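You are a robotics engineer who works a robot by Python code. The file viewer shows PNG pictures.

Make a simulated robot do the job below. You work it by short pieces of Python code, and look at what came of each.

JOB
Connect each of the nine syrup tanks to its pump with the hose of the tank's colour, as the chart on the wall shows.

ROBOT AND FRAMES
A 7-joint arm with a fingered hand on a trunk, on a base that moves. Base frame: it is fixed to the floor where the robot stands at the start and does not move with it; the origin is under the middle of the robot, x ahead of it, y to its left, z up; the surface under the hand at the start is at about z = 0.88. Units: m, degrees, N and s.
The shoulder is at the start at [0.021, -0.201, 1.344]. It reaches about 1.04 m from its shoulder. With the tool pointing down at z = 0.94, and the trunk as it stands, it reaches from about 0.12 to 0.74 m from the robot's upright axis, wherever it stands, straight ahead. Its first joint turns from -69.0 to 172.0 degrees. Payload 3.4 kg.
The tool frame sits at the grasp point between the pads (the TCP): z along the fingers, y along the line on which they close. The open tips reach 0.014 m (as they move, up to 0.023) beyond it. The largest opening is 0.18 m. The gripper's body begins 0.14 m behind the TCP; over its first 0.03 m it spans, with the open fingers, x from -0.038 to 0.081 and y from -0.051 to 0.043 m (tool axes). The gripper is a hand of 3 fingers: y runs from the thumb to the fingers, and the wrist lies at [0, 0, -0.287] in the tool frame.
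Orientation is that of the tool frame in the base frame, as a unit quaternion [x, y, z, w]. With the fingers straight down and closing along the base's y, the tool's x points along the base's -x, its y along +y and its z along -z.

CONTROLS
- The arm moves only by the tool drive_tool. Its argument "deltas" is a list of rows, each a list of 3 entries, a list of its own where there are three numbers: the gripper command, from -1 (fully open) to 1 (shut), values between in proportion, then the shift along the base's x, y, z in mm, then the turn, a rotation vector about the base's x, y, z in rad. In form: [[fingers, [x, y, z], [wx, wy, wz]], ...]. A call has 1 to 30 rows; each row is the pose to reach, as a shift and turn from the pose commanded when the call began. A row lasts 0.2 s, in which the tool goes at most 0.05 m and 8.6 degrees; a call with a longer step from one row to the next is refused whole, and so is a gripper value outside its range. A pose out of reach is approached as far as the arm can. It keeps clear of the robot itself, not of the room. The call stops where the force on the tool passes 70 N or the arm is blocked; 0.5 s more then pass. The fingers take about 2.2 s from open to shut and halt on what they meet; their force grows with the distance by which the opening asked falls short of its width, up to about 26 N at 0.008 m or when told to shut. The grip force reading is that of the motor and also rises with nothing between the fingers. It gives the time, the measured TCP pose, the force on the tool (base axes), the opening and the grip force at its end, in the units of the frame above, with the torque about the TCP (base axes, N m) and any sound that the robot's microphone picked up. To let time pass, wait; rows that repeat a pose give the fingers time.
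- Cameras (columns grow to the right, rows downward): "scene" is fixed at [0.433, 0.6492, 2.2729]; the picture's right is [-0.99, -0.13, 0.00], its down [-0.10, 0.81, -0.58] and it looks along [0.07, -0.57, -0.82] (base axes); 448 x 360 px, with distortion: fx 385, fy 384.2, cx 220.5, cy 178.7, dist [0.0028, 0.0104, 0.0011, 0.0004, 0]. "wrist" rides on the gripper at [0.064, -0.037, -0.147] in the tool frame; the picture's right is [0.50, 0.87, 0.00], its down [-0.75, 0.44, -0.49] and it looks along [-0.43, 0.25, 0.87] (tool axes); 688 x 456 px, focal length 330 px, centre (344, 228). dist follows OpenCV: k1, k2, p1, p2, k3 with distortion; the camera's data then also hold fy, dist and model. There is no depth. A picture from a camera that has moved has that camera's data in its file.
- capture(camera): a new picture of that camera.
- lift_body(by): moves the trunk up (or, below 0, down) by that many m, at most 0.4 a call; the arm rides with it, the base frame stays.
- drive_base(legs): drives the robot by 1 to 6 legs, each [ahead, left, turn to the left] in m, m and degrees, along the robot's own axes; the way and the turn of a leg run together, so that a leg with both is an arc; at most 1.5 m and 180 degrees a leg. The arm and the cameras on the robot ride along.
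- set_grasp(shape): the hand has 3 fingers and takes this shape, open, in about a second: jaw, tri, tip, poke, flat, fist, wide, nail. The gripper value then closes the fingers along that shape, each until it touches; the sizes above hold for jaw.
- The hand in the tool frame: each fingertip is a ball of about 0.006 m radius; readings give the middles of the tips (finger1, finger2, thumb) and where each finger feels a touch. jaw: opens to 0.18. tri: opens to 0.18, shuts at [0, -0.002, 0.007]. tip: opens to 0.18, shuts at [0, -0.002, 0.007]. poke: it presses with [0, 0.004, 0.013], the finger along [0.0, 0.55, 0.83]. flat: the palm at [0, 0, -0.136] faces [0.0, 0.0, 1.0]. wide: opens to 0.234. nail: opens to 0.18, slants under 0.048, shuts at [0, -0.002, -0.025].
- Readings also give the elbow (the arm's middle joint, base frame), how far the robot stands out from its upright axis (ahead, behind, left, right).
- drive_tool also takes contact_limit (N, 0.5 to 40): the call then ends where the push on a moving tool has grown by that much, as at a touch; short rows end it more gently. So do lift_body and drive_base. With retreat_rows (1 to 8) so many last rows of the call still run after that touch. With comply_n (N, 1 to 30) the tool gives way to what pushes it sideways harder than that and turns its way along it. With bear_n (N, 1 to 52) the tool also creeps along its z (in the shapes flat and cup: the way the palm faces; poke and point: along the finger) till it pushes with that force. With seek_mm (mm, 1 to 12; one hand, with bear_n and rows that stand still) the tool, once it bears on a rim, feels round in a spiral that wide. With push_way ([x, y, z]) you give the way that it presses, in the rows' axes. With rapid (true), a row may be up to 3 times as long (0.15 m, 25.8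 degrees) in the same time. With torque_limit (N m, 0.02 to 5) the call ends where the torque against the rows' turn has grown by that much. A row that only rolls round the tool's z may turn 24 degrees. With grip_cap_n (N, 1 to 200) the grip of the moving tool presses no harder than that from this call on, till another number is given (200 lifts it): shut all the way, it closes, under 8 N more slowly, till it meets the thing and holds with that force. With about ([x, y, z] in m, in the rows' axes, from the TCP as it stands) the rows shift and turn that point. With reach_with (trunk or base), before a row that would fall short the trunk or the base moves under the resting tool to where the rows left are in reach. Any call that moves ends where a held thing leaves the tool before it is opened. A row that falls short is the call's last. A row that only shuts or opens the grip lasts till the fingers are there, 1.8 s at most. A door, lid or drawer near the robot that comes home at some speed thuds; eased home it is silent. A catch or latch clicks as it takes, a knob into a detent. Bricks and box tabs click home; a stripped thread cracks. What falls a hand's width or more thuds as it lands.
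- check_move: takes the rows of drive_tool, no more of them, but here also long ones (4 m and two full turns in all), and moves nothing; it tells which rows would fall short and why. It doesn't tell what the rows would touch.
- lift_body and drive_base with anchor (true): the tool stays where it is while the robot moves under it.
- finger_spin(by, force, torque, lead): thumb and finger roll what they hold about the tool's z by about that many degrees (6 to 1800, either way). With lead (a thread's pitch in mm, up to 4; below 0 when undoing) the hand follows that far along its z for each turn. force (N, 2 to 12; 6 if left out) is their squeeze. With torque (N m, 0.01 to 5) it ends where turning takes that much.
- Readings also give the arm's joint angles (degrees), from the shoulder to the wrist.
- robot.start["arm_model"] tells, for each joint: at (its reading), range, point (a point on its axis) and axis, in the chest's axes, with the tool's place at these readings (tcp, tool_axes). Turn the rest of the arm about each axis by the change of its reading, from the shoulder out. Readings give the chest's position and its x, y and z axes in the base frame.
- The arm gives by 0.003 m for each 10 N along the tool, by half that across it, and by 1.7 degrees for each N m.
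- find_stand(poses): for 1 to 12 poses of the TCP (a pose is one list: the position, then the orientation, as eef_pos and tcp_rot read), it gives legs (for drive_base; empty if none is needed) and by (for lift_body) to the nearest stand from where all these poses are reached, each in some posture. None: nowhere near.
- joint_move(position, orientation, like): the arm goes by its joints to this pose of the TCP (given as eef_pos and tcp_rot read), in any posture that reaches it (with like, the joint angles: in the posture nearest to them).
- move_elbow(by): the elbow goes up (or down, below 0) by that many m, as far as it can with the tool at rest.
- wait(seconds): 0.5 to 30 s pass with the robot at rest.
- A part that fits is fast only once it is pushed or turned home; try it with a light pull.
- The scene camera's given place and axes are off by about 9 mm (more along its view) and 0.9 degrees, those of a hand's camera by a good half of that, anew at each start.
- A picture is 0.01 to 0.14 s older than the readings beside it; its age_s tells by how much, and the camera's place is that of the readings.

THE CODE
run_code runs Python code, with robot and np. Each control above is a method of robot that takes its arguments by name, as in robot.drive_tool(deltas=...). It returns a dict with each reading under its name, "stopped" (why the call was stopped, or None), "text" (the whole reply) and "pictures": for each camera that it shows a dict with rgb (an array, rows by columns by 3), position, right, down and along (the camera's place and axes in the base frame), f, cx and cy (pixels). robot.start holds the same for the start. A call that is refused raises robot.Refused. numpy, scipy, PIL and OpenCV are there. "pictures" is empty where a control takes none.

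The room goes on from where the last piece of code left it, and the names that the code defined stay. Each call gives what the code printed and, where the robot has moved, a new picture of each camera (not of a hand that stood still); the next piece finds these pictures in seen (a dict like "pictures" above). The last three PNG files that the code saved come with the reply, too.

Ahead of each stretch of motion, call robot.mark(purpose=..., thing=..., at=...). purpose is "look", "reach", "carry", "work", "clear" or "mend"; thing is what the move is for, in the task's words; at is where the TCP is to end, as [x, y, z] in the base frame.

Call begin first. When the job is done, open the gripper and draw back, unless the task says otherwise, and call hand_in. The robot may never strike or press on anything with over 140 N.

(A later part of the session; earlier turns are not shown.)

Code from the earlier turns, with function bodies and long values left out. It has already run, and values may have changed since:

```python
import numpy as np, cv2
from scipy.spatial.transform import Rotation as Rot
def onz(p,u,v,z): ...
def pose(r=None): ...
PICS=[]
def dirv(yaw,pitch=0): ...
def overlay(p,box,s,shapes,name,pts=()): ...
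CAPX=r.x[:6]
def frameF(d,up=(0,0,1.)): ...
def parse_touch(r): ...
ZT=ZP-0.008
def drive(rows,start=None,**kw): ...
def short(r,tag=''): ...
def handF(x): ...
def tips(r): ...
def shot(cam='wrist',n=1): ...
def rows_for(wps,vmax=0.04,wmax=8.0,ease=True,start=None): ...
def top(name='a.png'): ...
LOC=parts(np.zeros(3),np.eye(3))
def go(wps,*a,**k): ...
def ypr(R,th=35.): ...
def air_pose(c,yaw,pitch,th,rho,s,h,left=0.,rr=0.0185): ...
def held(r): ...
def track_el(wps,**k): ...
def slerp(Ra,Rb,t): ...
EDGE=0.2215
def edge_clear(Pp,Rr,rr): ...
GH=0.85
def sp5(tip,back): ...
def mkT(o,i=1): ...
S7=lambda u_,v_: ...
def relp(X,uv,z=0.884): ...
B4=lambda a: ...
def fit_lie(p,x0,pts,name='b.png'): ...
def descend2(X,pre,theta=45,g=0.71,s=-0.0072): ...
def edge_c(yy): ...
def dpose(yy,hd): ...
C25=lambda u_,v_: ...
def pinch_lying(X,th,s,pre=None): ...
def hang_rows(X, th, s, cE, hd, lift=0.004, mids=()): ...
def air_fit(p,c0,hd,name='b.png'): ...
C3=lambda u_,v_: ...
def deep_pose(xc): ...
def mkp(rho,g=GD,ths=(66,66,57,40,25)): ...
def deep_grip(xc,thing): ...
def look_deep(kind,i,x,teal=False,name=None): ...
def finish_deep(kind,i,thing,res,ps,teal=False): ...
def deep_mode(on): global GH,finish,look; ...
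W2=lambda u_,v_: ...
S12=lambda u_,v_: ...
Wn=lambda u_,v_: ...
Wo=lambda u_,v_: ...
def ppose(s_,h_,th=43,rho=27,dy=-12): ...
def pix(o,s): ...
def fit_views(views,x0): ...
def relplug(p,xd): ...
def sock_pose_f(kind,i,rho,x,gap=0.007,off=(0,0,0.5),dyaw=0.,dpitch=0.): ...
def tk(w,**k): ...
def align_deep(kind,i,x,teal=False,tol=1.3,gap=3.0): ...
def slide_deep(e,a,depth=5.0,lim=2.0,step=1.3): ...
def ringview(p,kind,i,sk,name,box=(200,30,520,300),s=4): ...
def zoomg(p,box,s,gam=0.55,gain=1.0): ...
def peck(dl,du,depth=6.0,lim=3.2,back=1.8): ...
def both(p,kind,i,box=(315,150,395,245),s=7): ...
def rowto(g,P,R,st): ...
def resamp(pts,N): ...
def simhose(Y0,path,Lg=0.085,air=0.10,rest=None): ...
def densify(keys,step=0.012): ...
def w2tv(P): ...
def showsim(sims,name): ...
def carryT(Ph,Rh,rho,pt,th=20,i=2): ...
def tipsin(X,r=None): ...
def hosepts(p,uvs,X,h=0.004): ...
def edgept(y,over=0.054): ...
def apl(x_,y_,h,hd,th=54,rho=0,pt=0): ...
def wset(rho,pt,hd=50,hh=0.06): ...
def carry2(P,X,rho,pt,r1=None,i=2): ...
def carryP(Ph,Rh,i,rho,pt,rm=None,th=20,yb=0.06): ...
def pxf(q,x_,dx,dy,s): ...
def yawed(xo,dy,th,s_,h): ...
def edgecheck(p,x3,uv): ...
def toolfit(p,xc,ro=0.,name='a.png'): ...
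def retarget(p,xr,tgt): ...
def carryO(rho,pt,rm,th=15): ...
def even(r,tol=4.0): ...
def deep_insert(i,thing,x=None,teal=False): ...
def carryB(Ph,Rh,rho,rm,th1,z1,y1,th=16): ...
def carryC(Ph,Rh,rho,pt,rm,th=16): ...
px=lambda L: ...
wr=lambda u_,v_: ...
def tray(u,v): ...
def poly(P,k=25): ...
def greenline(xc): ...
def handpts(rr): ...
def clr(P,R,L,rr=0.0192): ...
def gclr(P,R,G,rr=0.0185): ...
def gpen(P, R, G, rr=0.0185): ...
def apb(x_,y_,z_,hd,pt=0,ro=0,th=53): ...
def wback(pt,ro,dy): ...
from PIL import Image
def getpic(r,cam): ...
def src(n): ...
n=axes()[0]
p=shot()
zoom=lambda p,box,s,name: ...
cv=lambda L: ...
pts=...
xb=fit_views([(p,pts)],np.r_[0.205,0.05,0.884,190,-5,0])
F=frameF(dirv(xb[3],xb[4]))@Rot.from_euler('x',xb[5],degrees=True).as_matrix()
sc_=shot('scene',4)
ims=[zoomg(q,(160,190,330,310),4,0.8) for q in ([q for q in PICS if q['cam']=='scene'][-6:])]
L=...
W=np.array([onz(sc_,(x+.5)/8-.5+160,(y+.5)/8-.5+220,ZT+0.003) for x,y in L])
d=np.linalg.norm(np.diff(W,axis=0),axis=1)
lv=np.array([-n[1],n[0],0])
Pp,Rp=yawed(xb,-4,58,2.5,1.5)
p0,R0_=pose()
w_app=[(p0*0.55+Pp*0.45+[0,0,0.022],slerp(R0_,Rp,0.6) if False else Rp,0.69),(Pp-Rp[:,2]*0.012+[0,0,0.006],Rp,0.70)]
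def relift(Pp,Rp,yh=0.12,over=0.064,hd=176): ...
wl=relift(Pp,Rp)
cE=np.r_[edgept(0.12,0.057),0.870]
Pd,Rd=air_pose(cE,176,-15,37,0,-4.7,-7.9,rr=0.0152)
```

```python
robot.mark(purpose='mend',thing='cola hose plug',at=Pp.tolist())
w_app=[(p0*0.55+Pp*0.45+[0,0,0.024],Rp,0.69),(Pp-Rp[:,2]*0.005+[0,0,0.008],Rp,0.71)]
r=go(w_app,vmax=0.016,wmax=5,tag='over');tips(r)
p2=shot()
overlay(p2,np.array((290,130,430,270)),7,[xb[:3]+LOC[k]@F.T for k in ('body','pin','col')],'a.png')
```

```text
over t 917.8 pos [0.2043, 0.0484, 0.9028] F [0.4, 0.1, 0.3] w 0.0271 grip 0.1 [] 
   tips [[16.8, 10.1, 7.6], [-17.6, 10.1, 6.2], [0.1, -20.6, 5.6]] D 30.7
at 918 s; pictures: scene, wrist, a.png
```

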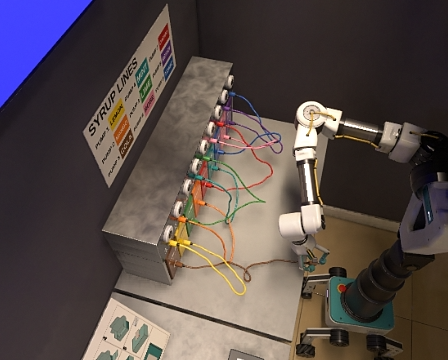

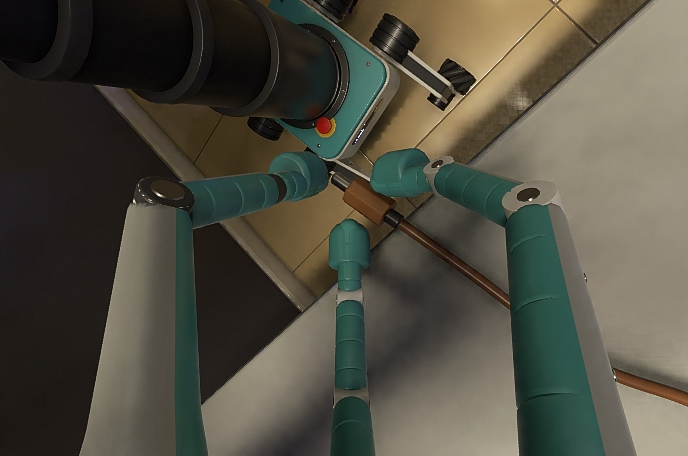

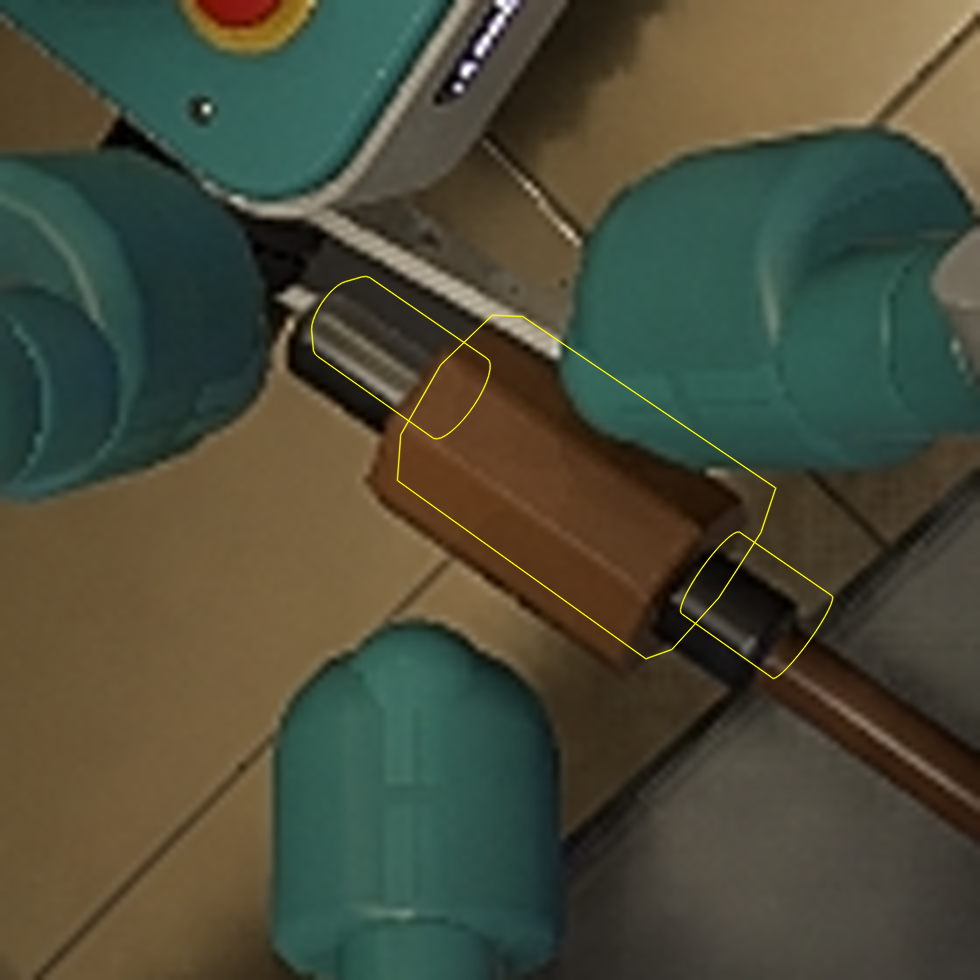

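```python
cv2_=lambda L:[((x+.5)/7-.5+290,(y+.5)/7-.5+130) for x,y in L]
pts2={'body':cv2_([(368,482),(622,672),(745,505),(470,328),(495,580),(385,425),(650,650)]),'pin':cv2_([(288,345),(292,368),(340,402),(305,312)]),'col':cv2_([(797,612),(738,690),(690,662),(760,582)])}
xb2=fit_views([(p,pts),(p2,pts2)],xb)
xb3=fit_views([(p2,pts2)],xb)
for x_ in (xb2,xb3): print('overhang',(EDGE-x_[:3]@n)*1000,'z',(x_[2]-ZT)*1000)
F=frameF(dirv(xb2[3],xb2[4]))@Rot.from_euler('x',xb2[5],degrees=True).as_matrix()
overlay(p2,np.array((290,130,430,270)),7,[xb2[:3]+LOC[k]@F.T for k in ('body','pin','col')],'a.png',pts=[np.r_[edgept(y,0),ZT] for y in np.arange(0.0,0.12,0.01)])
```

```text
[  0.2084   0.0492   0.8798 184.3703  -2.2296  44.0695] [-0.8  0.8  1.2  0.5 -1.9  1.2 -0.1  0.5 -2.2 -1.3 -0.3 -0.  -1.8 -1.8
  0.7 -0.5  0.5  1.9 -1.   2.1  2.1 -1.7 -0.1  2.2  1.6 -0.4  0.9  2.7
  2.7 -1.5 -2.4  2.8  3.5 -2.8  1.3]
[  0.2077   0.0468   0.878  186.6557  -8.7317   9.2859] [ 0.3  0.5  0.2 -0.  -0.4 -0.  -0.3  0.1  0.1 -0.1 -0.3 -0.2 -0.3  0.5
  0.3  0.2]
overhang 21.457024151798926 z 1.0173123511157955
overhang 21.82013283549547 z -0.8485328393624814
at 918 s; pictures: a.png
```

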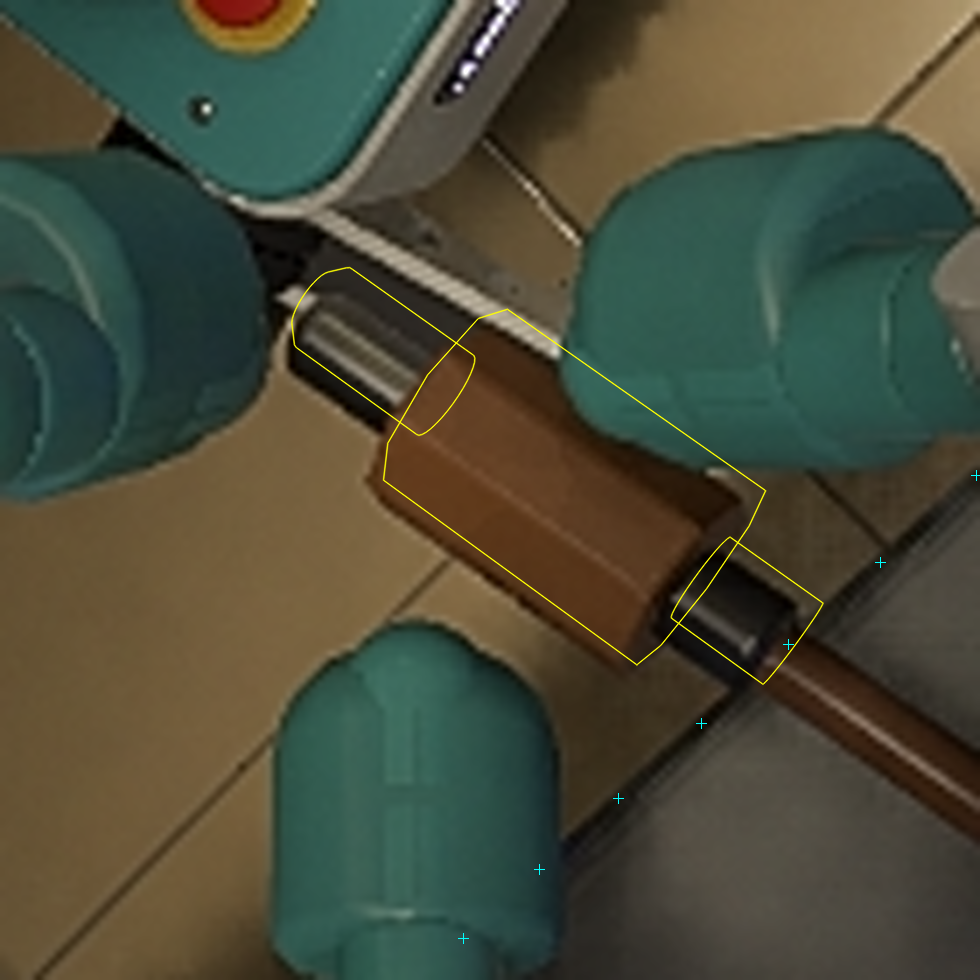

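```python
Pp,Rp=yawed(xb3,-4,58,2.0,1.5);print(Pp,edge_clear(Pp,Rp,0.0185))
robot.mark(purpose='reach',thing='cola hose plug',at=Pp.tolist())
r=go([(Pp,Rp,0.71)],vmax=0.0035,contact_limit=2.5,tag='down')
r=drive([[g_,[0,0,0],[0,0,0]] for g_ in (0.77,GH,GH)],grip_cap_n=11);short(r,'close');tips(r)
p3=shot();ps=[p3]
if held(r):
    wl=relift(*pose())
    robot.mark(purpose='carry',thing='cola hose plug',at=wl[-1][0].tolist())
    r=go(wl,vmax=0.032,wmax=7,tag='hang');tips(r)
p4=shot();sc_=shot('scene',2)
Image.fromarray(zoomg(sc_,(160,220,330,310),8,0.8)).save('b.png')
Image.fromarray(np.hstack([zoomg(q,(290,130,430,270),5,0.7) for q in (p3,p4)])).save('a.png')
```

```text
[0.2008 0.0463 0.8888] 0.503590079747207
down t 919.4 pos [0.2016, 0.0462, 0.8901] F [-0.5, -0.6, -0.7] w 0.0271 grip 0.1 [] 
close t 920.9 pos [0.2015, 0.0463, 0.8902] F [-0.2, 0.7, 0.5] w 0.02 grip 11.3 ['mean force: [-0.13, -0.18, 0.1]', 'touch: [[0.0075, 0.0028, 0.0053], [-0.0096, 0.0052, 0.0066], [0.0004, -0.0057, 0.0052]]'] 
   tips [[10.8, 3.9, 5.4], [-13.4, 5.0, 6.5], [0.0, -9.9, 4.0]] D 14.4
hang t 924.0 pos [0.1629, 0.1206, 0.884] F [0.0, 0.0, 1.4] w 0.0192 grip 11.4 ['touch: [[0.0082, 0.0053, 0.0101], [-0.0071, 0.0066, 0.0084], [-0.0003, -0.002, 0.0064]]'] 
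   tips [[10.3, 3.5, 6.3], [-10.5, 4.4, 5.4], [-0.1, -7.0, 3.5]] D 10.9
at 924 s; pictures: scene, wrist, b.png, a.png
```

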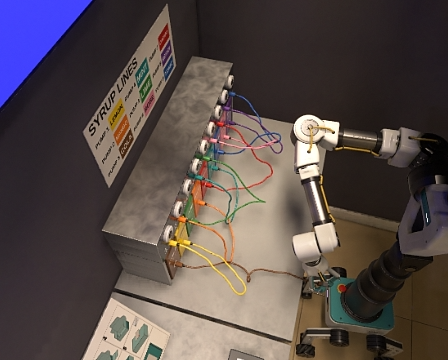

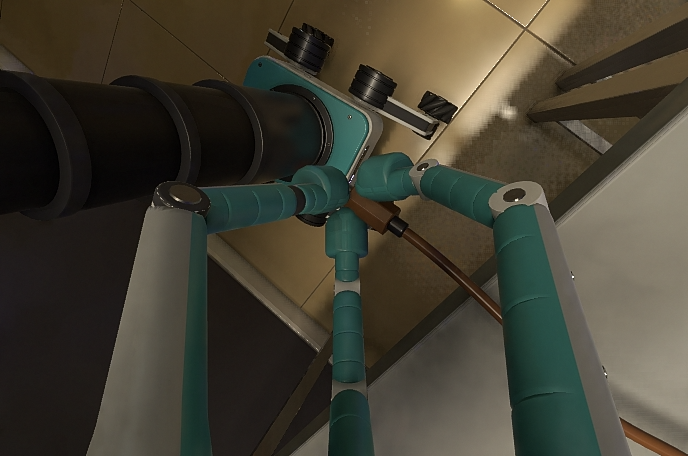

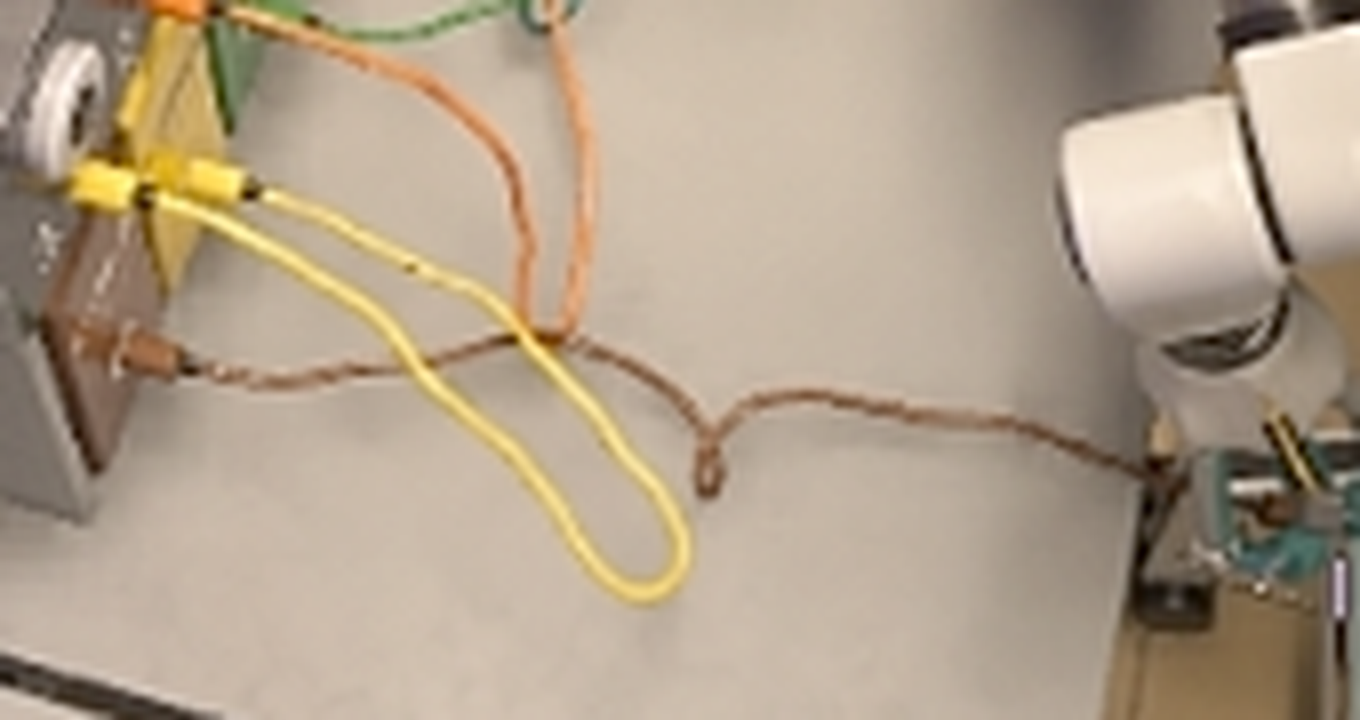

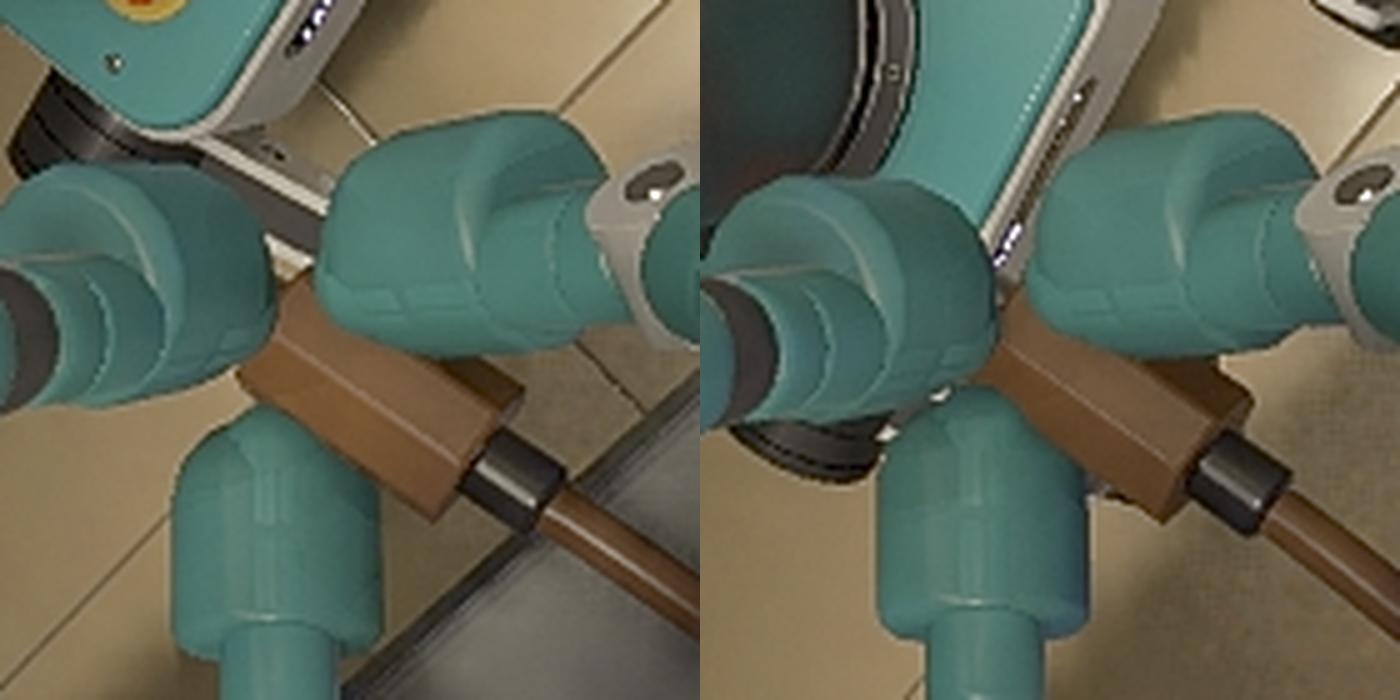

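```python
robot.mark(purpose='clear',thing='cola hose plug',at=(pose()[0]+[0.002,0,0.003]).tolist())
r=drive([[0.77,[0,0,0],[0,0,0]],[0.72,[1,0,1],[0,0,0]],[0.69,[2,0,3],[0,0,0]]]);short(r,'open');tips(r)
p=shot();sc_=shot('scene',2)
Image.fromarray(zoomg(sc_,(160,220,330,310),8,0.8)).save('b.png')
Image.fromarray(zoomg(p,(310,150,530,340),6,0.7)).save('a.png')
```

```text
open t 925.4 pos [0.1683, 0.1212, 0.8847] F [-0.2, 0.3, 0.0] w 0.0265 grip 0.0 [] 
   tips [[16.9, 9.6, 7.3], [-16.8, 9.5, 7.1], [-0.3, -18.9, 6.7]] D 28.4
at 926 s; pictures: scene, wrist, b.png, a.png
```

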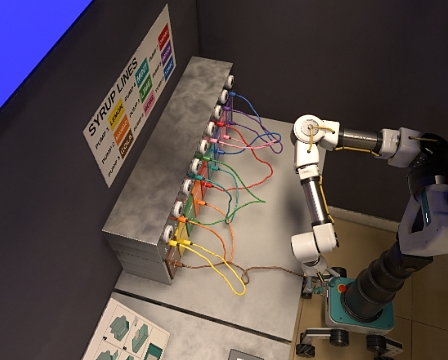

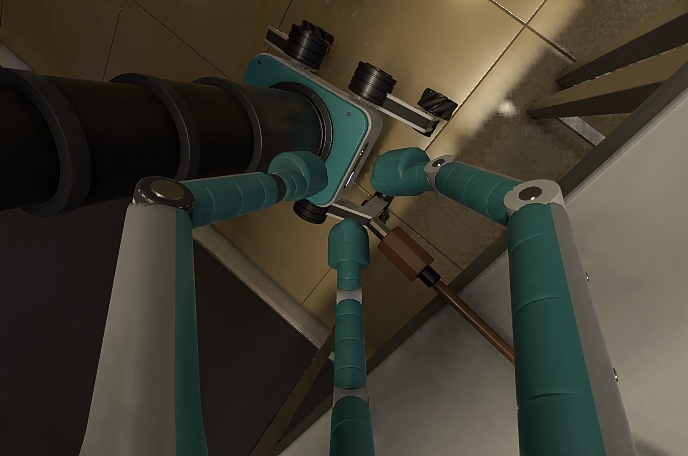

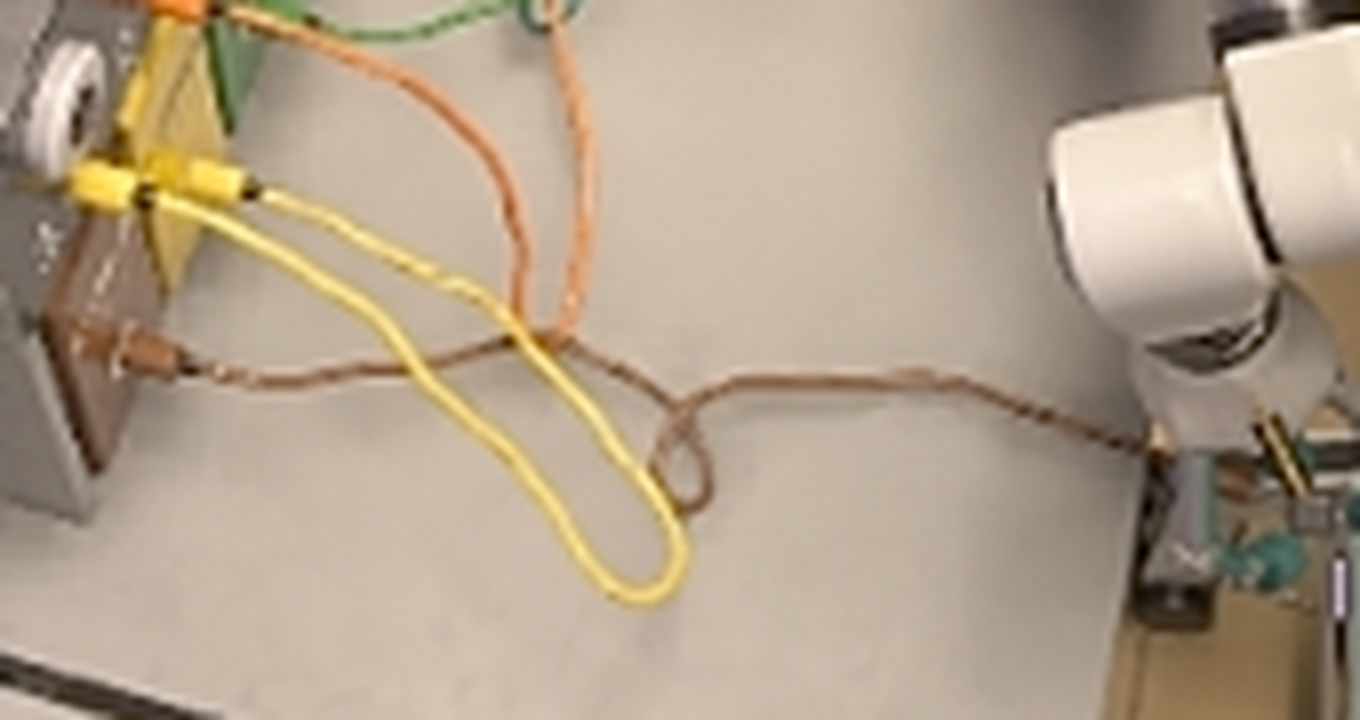

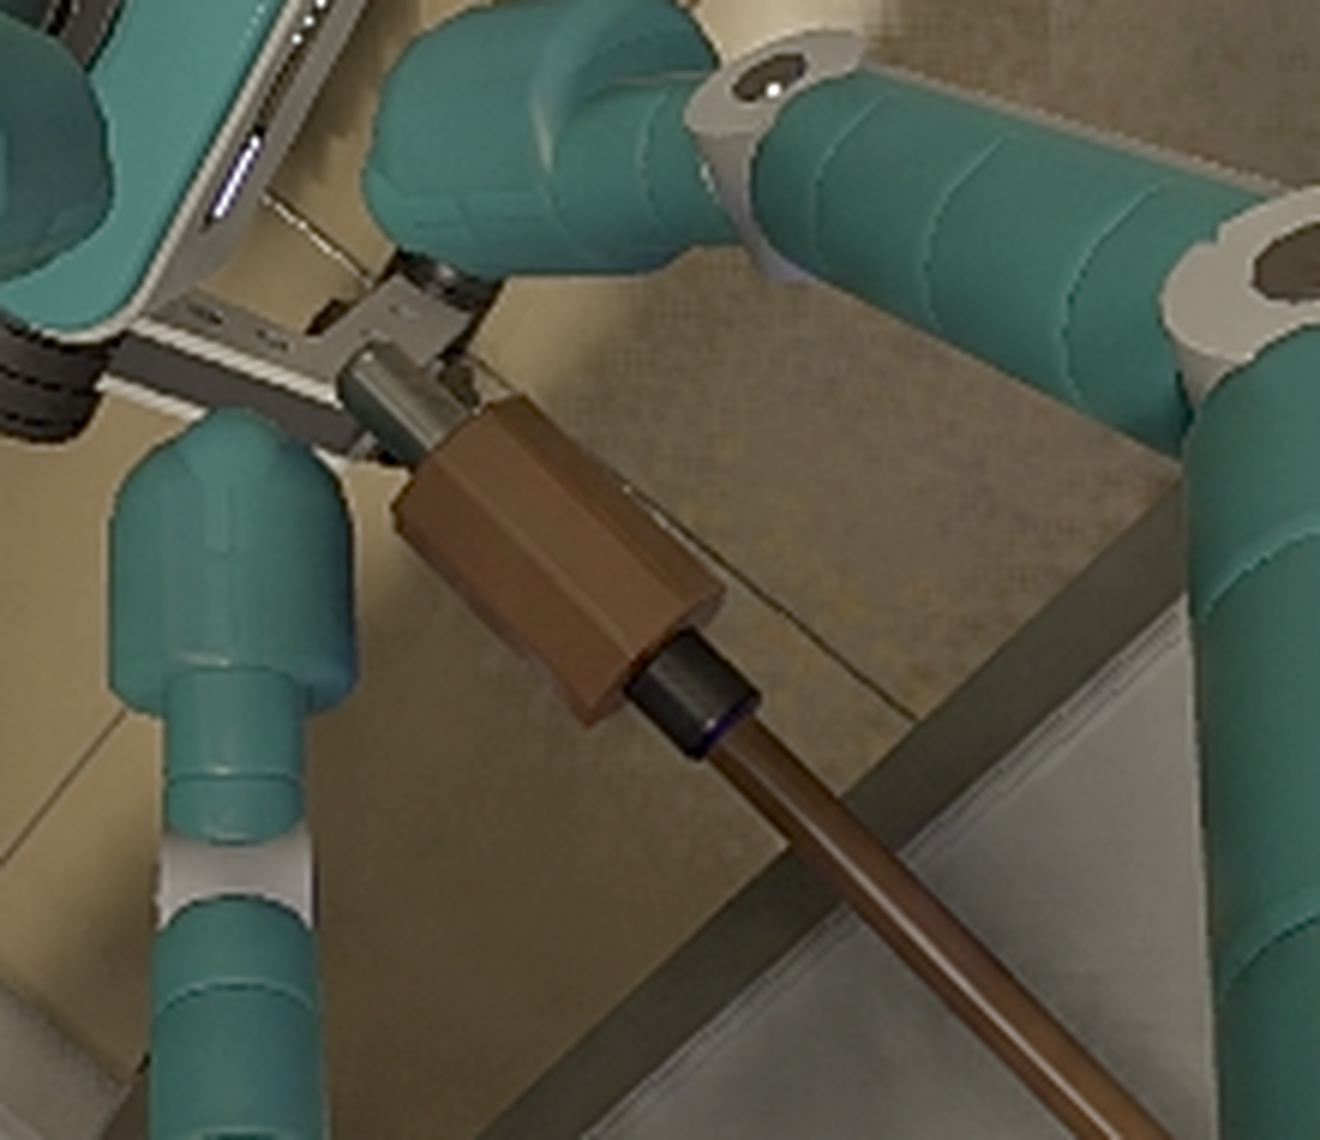

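```python
pA=p;p=shot()
print(np.abs(p['rgb'][210:300,360:450].astype(float)-pA['rgb'][210:300,360:450]).mean())
cv3=lambda L:[((x+.5)/6-.5+310,(y+.5)/6-.5+150) for x,y in L]
pts={'body':cv3([(394,522),(525,395),(725,592),(590,726),(490,622),(625,492),(490,403),(402,490)]),'pin':cv3([(338,380),(352,355),(378,343),(435,370),(375,435)]),'col':cv3([(762,700),(700,757),(660,722),(728,662)])}
xh=fit_views([(pA,pts)],np.r_[0.19,0.12,0.872,172,-15,0])
print('overhang',(EDGE-xh[:3]@n)*1000,'z',(xh[2]-ZT)*1000)
F=frameF(dirv(xh[3],xh[4]))@Rot.from_euler('x',xh[5],degrees=True).as_matrix()
overlay(p,np.array((310,150,530,340)),6,[xh[:3]+LOC[k]@F.T for k in ('body','pin','col')],'a.png',pts=[np.r_[edgept(y,0),ZT] for y in np.arange(0.06,0.2,0.01)])
v_=edgecheck(pA,xh,cv3([(875,880)])[0])
for th in (37,40,43,46):
    print(th,[(ro,round(edge_clear(*air_pose(xh[:3],xh[3],xh[4],th,ro,-4.7,-7.9,rr=0.0152),0.0185),1)) for ro in (-10,-5,0,5,10)])
```

```text
10.296131687242799
[  0.2028   0.1129   0.868  173.4741 -16.7206  -1.9305] [ 0.2  0.   0.   0.6 -0.  -0.1 -0.   0.1  0.1  0.1 -0.5  0.8  0.  -0.1
 -0.4  0.   0.1 -0.1]
overhang 35.41148287597881 z -10.761106792455788
edge crossing [0.2395 0.1092 0.8818] 1.5
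-0.003 overhang 35.6 chord [171.4 -16.2] 0.0167
0 overhang 35.4 chord [175.3 -25.2] 0.0175
0.003 overhang 35.2 chord [179.3 -33.1] 0.0187
0.006 overhang 35.0 chord [183.4 -39.7] 0.0203
37 [(-10, np.float64(-9.7)), (-5, np.float64(-6.8)), (0, np.float64(-4.3)), (5, np.float64(-7.5)), (10, np.float64(-9.7))]
40 [(-10, np.float64(-8.3)), (-5, np.float64(-5.6)), (0, np.float64(-3.0)), (5, np.float64(-5.8)), (10, np.float64(-8.5))]
43 [(-10, np.float64(-6.4)), (-5, np.float64(-3.8)), (0, np.float64(-2.1)), (5, np.float64(-4.3)), (10, np.float64(-7.2))]
46 [(-10, np.float64(-5.3)), (-5, np.float64(-2.4)), (0, np.float64(-1.0)), (5, np.float64(-2.6)), (10, np.float64(-5.5))]
at 926 s; pictures: a.png
```

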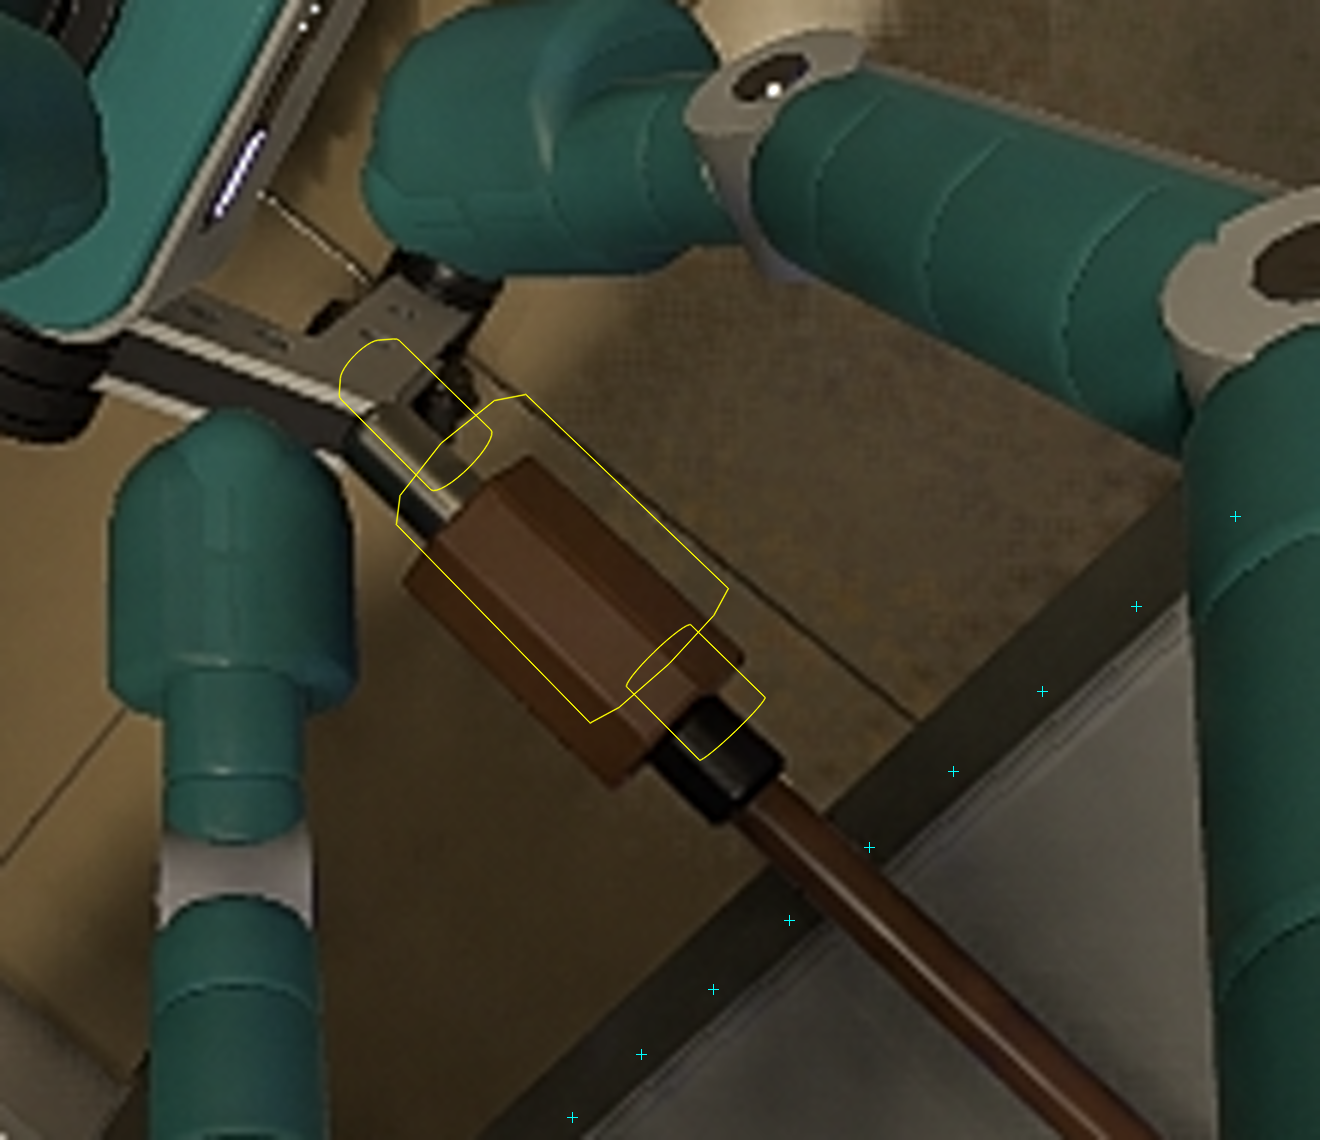

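```python
pB=p;p=shot();print('change',np.abs(p['rgb'][210:300,360:450].astype(float)-pB['rgb'][210:300,360:450]).mean())
pts={'body':cv3([(402,583),(530,455),(745,660),(613,790),(507,687),(637,557),(490,472),(417,555)]),'pin':cv3([(342,440),(358,415),(385,400),(440,440),(385,492)]),'col':cv3([(783,765),(720,825),(683,790),(750,725)])}
xh=fit_views([(p,pts)],xh)
print('overhang',(EDGE-xh[:3]@n)*1000,'z',(xh[2]-ZT)*1000)
F=frameF(dirv(xh[3],xh[4]))@Rot.from_euler('x',xh[5],degrees=True).as_matrix()
overlay(p,np.array((310,150,530,340)),6,[xh[:3]+LOC[k]@F.T for k in ('body','pin','col')],'a.png')
v_=edgecheck(p,xh,cv3([(850,885)])[0])
for i,q in enumerate(PICS):
    if q['r']['time']>740 and q['cam']=='wrist' and 'xraw' in q:
        t=parse_touch(q['r']);x=q['xraw'];F0=handF(np.r_[x[:5],0]);h=[None if b is None else ((np.array(b)-x[:3])@F0*1000).round(0).tolist() for b in t]
        print(i,q['r']['time'],q['pos'].round(2),'x',(x[:3]*1000).round(1),x[3:5].round(0),'G',q['r']['grip_force'],h,(q['tips']*1000)[:,1].round(1))
```

```text
change 1.9540329218106995
[  0.2069   0.1103   0.873  174.3483 -14.8508  -4.0795] [ 0.6 -0.1  0.6  0.2 -0.4 -0.9  0.3 -0.3  0.   0.1 -0.  -0.5 -1.1 -0.3
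 -0.   0.1  0.3 -0.1]
overhang 31.041886387500718 z -5.822814543192889
edge crossing [0.2381 0.1074 0.8818] 0.3
-0.003 overhang 31.3 chord [169.4  -2.3] 0.0105
0 overhang 31.0 chord [175.7 -17.4] 0.0106
0.003 overhang 30.7 chord [182.4 -30.8] 0.0116
0.006 overhang 30.4 chord [189.1 -41.1] 0.0132
291 741.1 [ 0.6  -0.47  1.12] x [ 3.2 -0.3  4.5] [32.  1.] G 0.0 [None, [-10.0, 1.0, -12.0], [3.0, 3.0, 5.0]] [-6.8 19.7 -9.5]
292 741.6 [ 0.59 -0.47  1.12] x [ 3.1 -0.5  4.1] [35. -1.] G 0.0 [None, [-10.0, 2.0, -14.0], [2.0, 3.0, 4.0]] [-6.8 19.8 -8.3]
293 743.0 [ 0.59 -0.48  1.12] x [-0.2  0.   8.4] [29.  0.] G 0.1 [None, None, None] [ 12.7  13.3 -27.4]
294 745.4 [ 0.6  -0.47  1.12] x [0.6 0.1 6.5] [28. -1.] G 16.1 [[-3.0, -6.0, -4.0], [-3.0, 10.0, -4.0], [4.0, 2.0, 8.0]] [  5.1   5.7 -11.2]
295 746.4 [ 0.6  -0.47  1.12] x [0.2 0.8 6.9] [28. -1.] G 16.2 [[-2.0, -7.0, -3.0], [-4.0, 9.0, -3.0], [3.0, 2.0, 8.0]] [  5.9   7.1 -11.2]
296 749.3 [ 0.6  -0.47  1.12] x [-0.3  1.4  6.6] [27.  1.] G 26.0 [[-2.0, -7.0, -2.0], [-2.0, 8.0, -3.0], [3.0, 1.0, 8.0]] [ 4.7  7.2 -8.1]
314 787.2 [0.65 0.06 0.95] x [ 1.2  2.1 10.4] [34.  2.] G 11.0 [[-6.0, -8.0, -1.0], [-6.0, 9.0, -1.0], [1.0, 1.0, 9.0]] [ 6.2  6.3 -9.9]
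315 789.5 [0.67 0.06 0.95] x [2.  3.  9.9] [34. -0.] G 11.0 [[-5.0, -7.0, -1.0], [-6.0, 10.0, -1.0], [3.0, 2.0, 8.0]] [ 7.7  7.3 -9.9]
316 792.9 [0.67 0.06 0.95] x [ 1.2  2.2 11.8] [36. -0.] G 26.4 [[-7.0, -7.0, 2.0], [-7.0, 11.0, 1.0], [1.0, 1.0, 9.0]] [ 5.4  4.8 -8.5]
325 813.1 [0.18 0.01 0.87] x [ 2.2 -0.9  5.8] [35. -4.] G 0.0 [None, None, None] [ 10.3  10.3 -20.3]
326 814.5 [0.18 0.01 0.87] x [2.5 0.7 5.8] [27. -3.] G 15.9 [[-2.0, -6.0, -3.0], [-3.0, 9.0, -3.0], [4.0, 2.0, 8.0]] [  6.4   4.1 -12. ]
327 821.1 [0.67 0.15 1.12] x [3.1 0.9 5.2] [16. -5.] G 16.0 [[-1.0, -5.0, -6.0], [-2.0, 10.0, -5.0], [3.0, 3.0, 8.0]] [  8.1   7.2 -11.6]
328 822.7 [0.67 0.15 1.13] x [2.8 0.9 6.4] [15. -5.] G 15.8 [[-2.0, -6.0, -5.0], [-4.0, 9.0, -4.0], [2.0, 2.0, 9.0]] [  8.1   7.2 -11.6]
329 822.7 [0.67 0.15 1.13] x [2.9 0.3 5.9] [12. -5.] G 15.8 [[-2.0, -6.0, -6.0], [-3.0, 9.0, -5.0], [2.0, 2.0, 8.0]] [  8.1   7.2 -11.6]
330 828.2 [0.67 0.16 1.12] x [ 3.8 -0.4  3.5] [11. -4.] G 16.3 [[-0.0, -5.0, -6.0], [-1.0, 9.0, -7.0], [3.0, 4.0, 8.0]] [  8.1   7.2 -11.6]
331 830.0 [0.67 0.15 1.12] x [ 2.8 -0.   6.3] [11. -4.] G 16.2 [[-3.0, -6.0, -6.0], [-3.0, 9.0, -6.0], [-0.0, 2.0, 9.0]] [  6.3   7.2 -11.6]
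332 831.7 [0.68 0.15 1.12] x [ 2.7 -0.   6.5] [10. -4.] G 16.2 [[-2.0, -5.0, -4.0], [-4.0, 9.0, -5.0], [0.0, 2.0, 9.0]] [  6.3   7.2 -11.6]
333 833.1 [0.68 0.15 1.12] x [ 2.6 -0.1  6.6] [12. -2.] G 15.5 [[-3.0, -6.0, -5.0], [-2.0, 9.0, -4.0], [1.0, 1.0, 8.0]] [  6.3   6.1 -11.6]
334 835.8 [0.69 0.15 1.12] x [3.1 0.4 5.8] [15. -1.] G 26.1 [[-2.0, -5.0, -6.0], [-2.0, 9.0, -4.0], [-0.0, 2.0, 9.0]] [  8.7   4.5 -11. ]
335 836.5 [0.69 0.15 1.12] x [2.6 0.2 7.4] [15.  1.] G 25.8 [[-4.0, -4.0, -5.0], [-3.0, 9.0, -5.0], [-1.0, 2.0, 9.0]] [  8.7   5.7 -11. ]
341 852.3 [ 0.15 -0.13  0.88] x [-1.7 11.4 11.4] [41.  4.] G 0.0 [None, None, None] [ 10.1   9.7 -20.2]
342 853.5 [ 0.16 -0.13  0.87] x [-0.5 -1.1  6. ] [38.  2.] G 0.0 [None, None, None] [ 10.1   9.7 -20.2]
343 854.8 [ 0.16 -0.13  0.87] x [2.7 0.3 7.6] [28.  0.] G 16.2 [[-4.0, -8.0, -2.0], [-4.0, 9.0, -2.0], [3.0, 2.0, 9.0]] [  7.6   5.1 -11.6]
344 861.5 [0.65 0.06 1.12] x [2.7 0.8 8.4] [18. -1.] G 15.8 [[-5.0, -6.0, -4.0], [-5.0, 9.0, -3.0], [0.0, 2.0, 8.0]] [  7.8   5.3 -11.5]
345 863.2 [0.66 0.06 1.12] x [2.6 0.8 8.8] [16. -2.] G 15.8 [[-5.0, -6.0, -4.0], [-6.0, 8.0, -3.0], [-0.0, 2.0, 10.0]] [  7.8   5.3 -12. ]
346 865.5 [0.67 0.06 1.12] x [2.5 0.8 9.1] [13. -2.] G 15.9 [[-5.0, -8.0, -4.0], [-5.0, 9.0, -3.0], [-1.0, 2.0, 9.0]] [  7.8   5.3 -12. ]
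347 868.5 [0.68 0.06 1.12] x [3.  0.7 8.6] [17. -3.] G 26.3 [[-6.0, -6.0, -3.0], [-5.0, 9.0, -1.0], [-1.0, 3.0, 8.0]] [ 6.8  5.3 -9.5]
353 885.7 [0.17 0.05 0.88] x [ 0.8 11.   9.3] [37.  1.] G 0.1 [None, None, None] [  9.7  10.3 -19.9]
354 887.0 [0.18 0.05 0.87] x [ 0.1 -1.6  8.7] [38. -0.] G 0.0 [None, None, None] [  9.7  10.3 -19.9]
355 888.2 [0.18 0.05 0.87] x [ 0.2 -2.   8. ] [38. -0.] G 0.0 [None, None, None] [  9.7  10.3 -19.9]
356 889.4 [0.18 0.04 0.87] x [ 2.4 -0.8 10.2] [28. -3.] G 16.2 [[-7.0, -7.0, -3.0], [-8.0, 9.0, -2.0], [1.0, 1.0, 9.0]] [  6.5   4.7 -10.9]
357 895.7 [ 0.64 -0.03  1.12] x [ 2.1  0.5 12.4] [16. -3.] G 16.4 [[-8.0, -6.0, -3.0], [-9.0, 8.0, -3.0], [-4.0, 1.0, 10.0]] [  8.3   7.6 -12.5]
358 895.7 [ 0.64 -0.03  1.12] x [ 1.4  0.3 13.8] [13. -4.] G 16.4 [[-9.0, -7.0, -4.0], [-10.0, 7.0, -3.0], [-6.0, 0.0, 10.0]] [  8.3   7.6 -12.5]
359 901.3 [ 0.64 -0.02  1.12] x [-0.  -3.1  5.8] [ 12. -12.] G 12.0 [[-2.0, -1.0, -6.0], [-4.0, 2.0, -8.0], [2.0, -0.0, 9.0]] [  4.8   8.9 -15.4]
362 905.5 [ 0.59 -0.05  0.98] x [ 1.8 13.6 35.4] [58. -9.] G 0.0 [None, None, None] [  9.9  10.1 -20.7]
363 908.7 [ 0.61 -0.06  0.95] x [ 2.7 13.   7. ] [56. -8.] G 0.0 [None, None, None] [  9.9  10.1 -20.7]
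at 926 s; pictures: a.png
```

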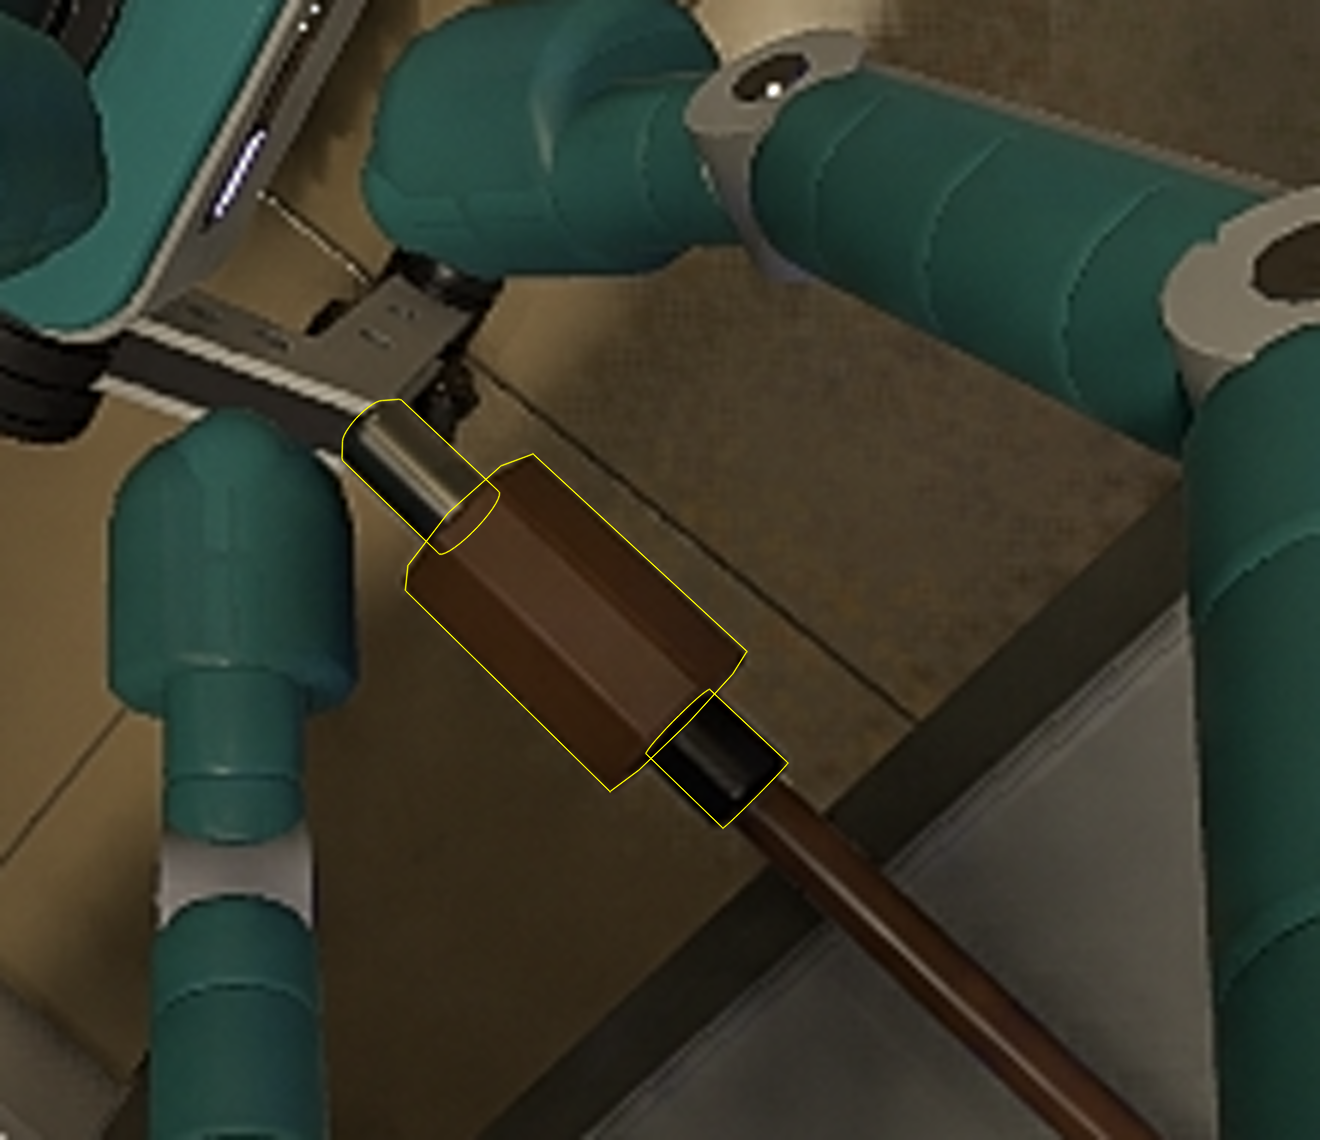

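```python
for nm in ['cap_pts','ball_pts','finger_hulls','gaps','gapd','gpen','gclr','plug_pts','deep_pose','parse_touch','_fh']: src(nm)
print(CAPX)
def tgtpose(xc,tgt,ro=0.):
    Fw=frameF(dirv(xc[3],xc[4]))@Rot.from_euler('x',-ro,degrees=True).as_matrix();Rn=Fw@handF(np.r_[tgt[:5],0]).T
    return xc[:3]-Rn@tgt[:3],Rn
for th in (37,40,43,46,49,52):
    print(th,[((y_,z_),round(float(edge_clear(*tgtpose(xh,np.r_[0,y_/1000,z_/1000,th,0]),0.0185)),1)) for y_,z_ in ((-1.6,6),(0,6),(1.5,6),(0,4),(1.5,4),(3,4),(3,2))])
```

```text
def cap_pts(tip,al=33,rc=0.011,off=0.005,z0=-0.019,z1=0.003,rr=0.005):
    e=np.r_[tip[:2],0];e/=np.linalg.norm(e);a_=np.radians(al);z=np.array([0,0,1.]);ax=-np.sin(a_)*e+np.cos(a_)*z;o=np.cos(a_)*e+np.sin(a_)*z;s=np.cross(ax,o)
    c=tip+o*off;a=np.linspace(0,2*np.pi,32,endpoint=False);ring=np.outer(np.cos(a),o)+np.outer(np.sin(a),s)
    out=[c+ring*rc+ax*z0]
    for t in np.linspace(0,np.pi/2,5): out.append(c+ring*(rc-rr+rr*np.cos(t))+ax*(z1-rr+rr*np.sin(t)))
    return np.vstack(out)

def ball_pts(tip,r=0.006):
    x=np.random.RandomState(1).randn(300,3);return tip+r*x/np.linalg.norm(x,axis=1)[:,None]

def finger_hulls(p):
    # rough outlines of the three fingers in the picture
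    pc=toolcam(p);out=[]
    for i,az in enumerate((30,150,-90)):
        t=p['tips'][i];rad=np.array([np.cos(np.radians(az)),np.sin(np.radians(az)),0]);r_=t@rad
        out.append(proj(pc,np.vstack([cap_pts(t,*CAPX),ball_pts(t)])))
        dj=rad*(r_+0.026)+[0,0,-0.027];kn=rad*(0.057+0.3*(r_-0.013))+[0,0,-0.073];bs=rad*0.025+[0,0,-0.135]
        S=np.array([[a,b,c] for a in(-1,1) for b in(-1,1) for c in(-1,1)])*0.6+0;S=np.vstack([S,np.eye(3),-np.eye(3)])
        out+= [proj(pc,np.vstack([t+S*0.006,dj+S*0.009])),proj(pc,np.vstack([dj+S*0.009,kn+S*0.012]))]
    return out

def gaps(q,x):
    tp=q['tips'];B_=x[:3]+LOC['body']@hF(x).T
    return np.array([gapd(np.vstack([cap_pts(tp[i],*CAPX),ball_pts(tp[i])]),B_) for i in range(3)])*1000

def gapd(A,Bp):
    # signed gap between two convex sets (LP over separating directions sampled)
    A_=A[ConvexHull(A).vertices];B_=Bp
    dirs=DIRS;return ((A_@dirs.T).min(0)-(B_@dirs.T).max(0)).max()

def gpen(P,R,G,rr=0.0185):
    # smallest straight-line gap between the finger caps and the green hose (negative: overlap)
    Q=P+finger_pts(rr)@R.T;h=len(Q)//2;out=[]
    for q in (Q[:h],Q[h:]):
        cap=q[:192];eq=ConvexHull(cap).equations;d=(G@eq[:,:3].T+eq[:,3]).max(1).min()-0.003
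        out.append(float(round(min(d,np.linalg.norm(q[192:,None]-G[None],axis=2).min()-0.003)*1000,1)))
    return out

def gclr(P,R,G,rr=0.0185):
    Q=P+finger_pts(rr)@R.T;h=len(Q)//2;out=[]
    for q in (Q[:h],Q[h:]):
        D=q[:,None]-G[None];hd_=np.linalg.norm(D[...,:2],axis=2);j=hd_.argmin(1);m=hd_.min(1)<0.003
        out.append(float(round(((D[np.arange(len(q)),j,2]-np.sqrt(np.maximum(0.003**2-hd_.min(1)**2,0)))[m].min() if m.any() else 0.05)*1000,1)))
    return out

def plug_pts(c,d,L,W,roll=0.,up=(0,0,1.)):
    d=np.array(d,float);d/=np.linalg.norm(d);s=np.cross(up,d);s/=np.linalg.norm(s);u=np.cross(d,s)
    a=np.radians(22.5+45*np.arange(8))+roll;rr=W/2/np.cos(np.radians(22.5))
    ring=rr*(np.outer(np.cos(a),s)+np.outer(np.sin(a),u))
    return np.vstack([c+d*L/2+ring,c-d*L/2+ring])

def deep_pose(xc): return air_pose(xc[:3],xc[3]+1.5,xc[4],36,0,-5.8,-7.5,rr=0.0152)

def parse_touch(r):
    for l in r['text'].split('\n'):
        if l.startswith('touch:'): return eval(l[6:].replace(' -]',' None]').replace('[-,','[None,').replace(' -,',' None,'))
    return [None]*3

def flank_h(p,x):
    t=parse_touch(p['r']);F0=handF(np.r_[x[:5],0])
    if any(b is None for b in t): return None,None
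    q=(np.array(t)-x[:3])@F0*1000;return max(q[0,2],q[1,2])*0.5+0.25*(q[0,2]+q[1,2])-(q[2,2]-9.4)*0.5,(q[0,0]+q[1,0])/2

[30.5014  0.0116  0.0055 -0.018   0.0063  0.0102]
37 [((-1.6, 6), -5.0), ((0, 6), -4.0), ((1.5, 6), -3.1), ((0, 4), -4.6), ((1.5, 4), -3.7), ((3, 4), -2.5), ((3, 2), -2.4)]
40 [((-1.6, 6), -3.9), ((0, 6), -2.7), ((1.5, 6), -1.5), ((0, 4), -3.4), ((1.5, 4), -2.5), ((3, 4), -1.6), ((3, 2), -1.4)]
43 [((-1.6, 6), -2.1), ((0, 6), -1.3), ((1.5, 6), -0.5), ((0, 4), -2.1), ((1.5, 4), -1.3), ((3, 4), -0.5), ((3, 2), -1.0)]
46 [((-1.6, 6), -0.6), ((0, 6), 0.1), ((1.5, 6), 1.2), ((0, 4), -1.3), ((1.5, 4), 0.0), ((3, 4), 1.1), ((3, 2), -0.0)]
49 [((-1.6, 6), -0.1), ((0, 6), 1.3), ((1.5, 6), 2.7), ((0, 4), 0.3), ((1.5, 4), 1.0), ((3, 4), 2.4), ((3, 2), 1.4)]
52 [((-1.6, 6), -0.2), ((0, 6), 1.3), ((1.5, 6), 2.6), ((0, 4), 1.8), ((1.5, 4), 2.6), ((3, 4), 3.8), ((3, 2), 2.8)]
at 926 s; pictures: none, as the robot has not moved
```

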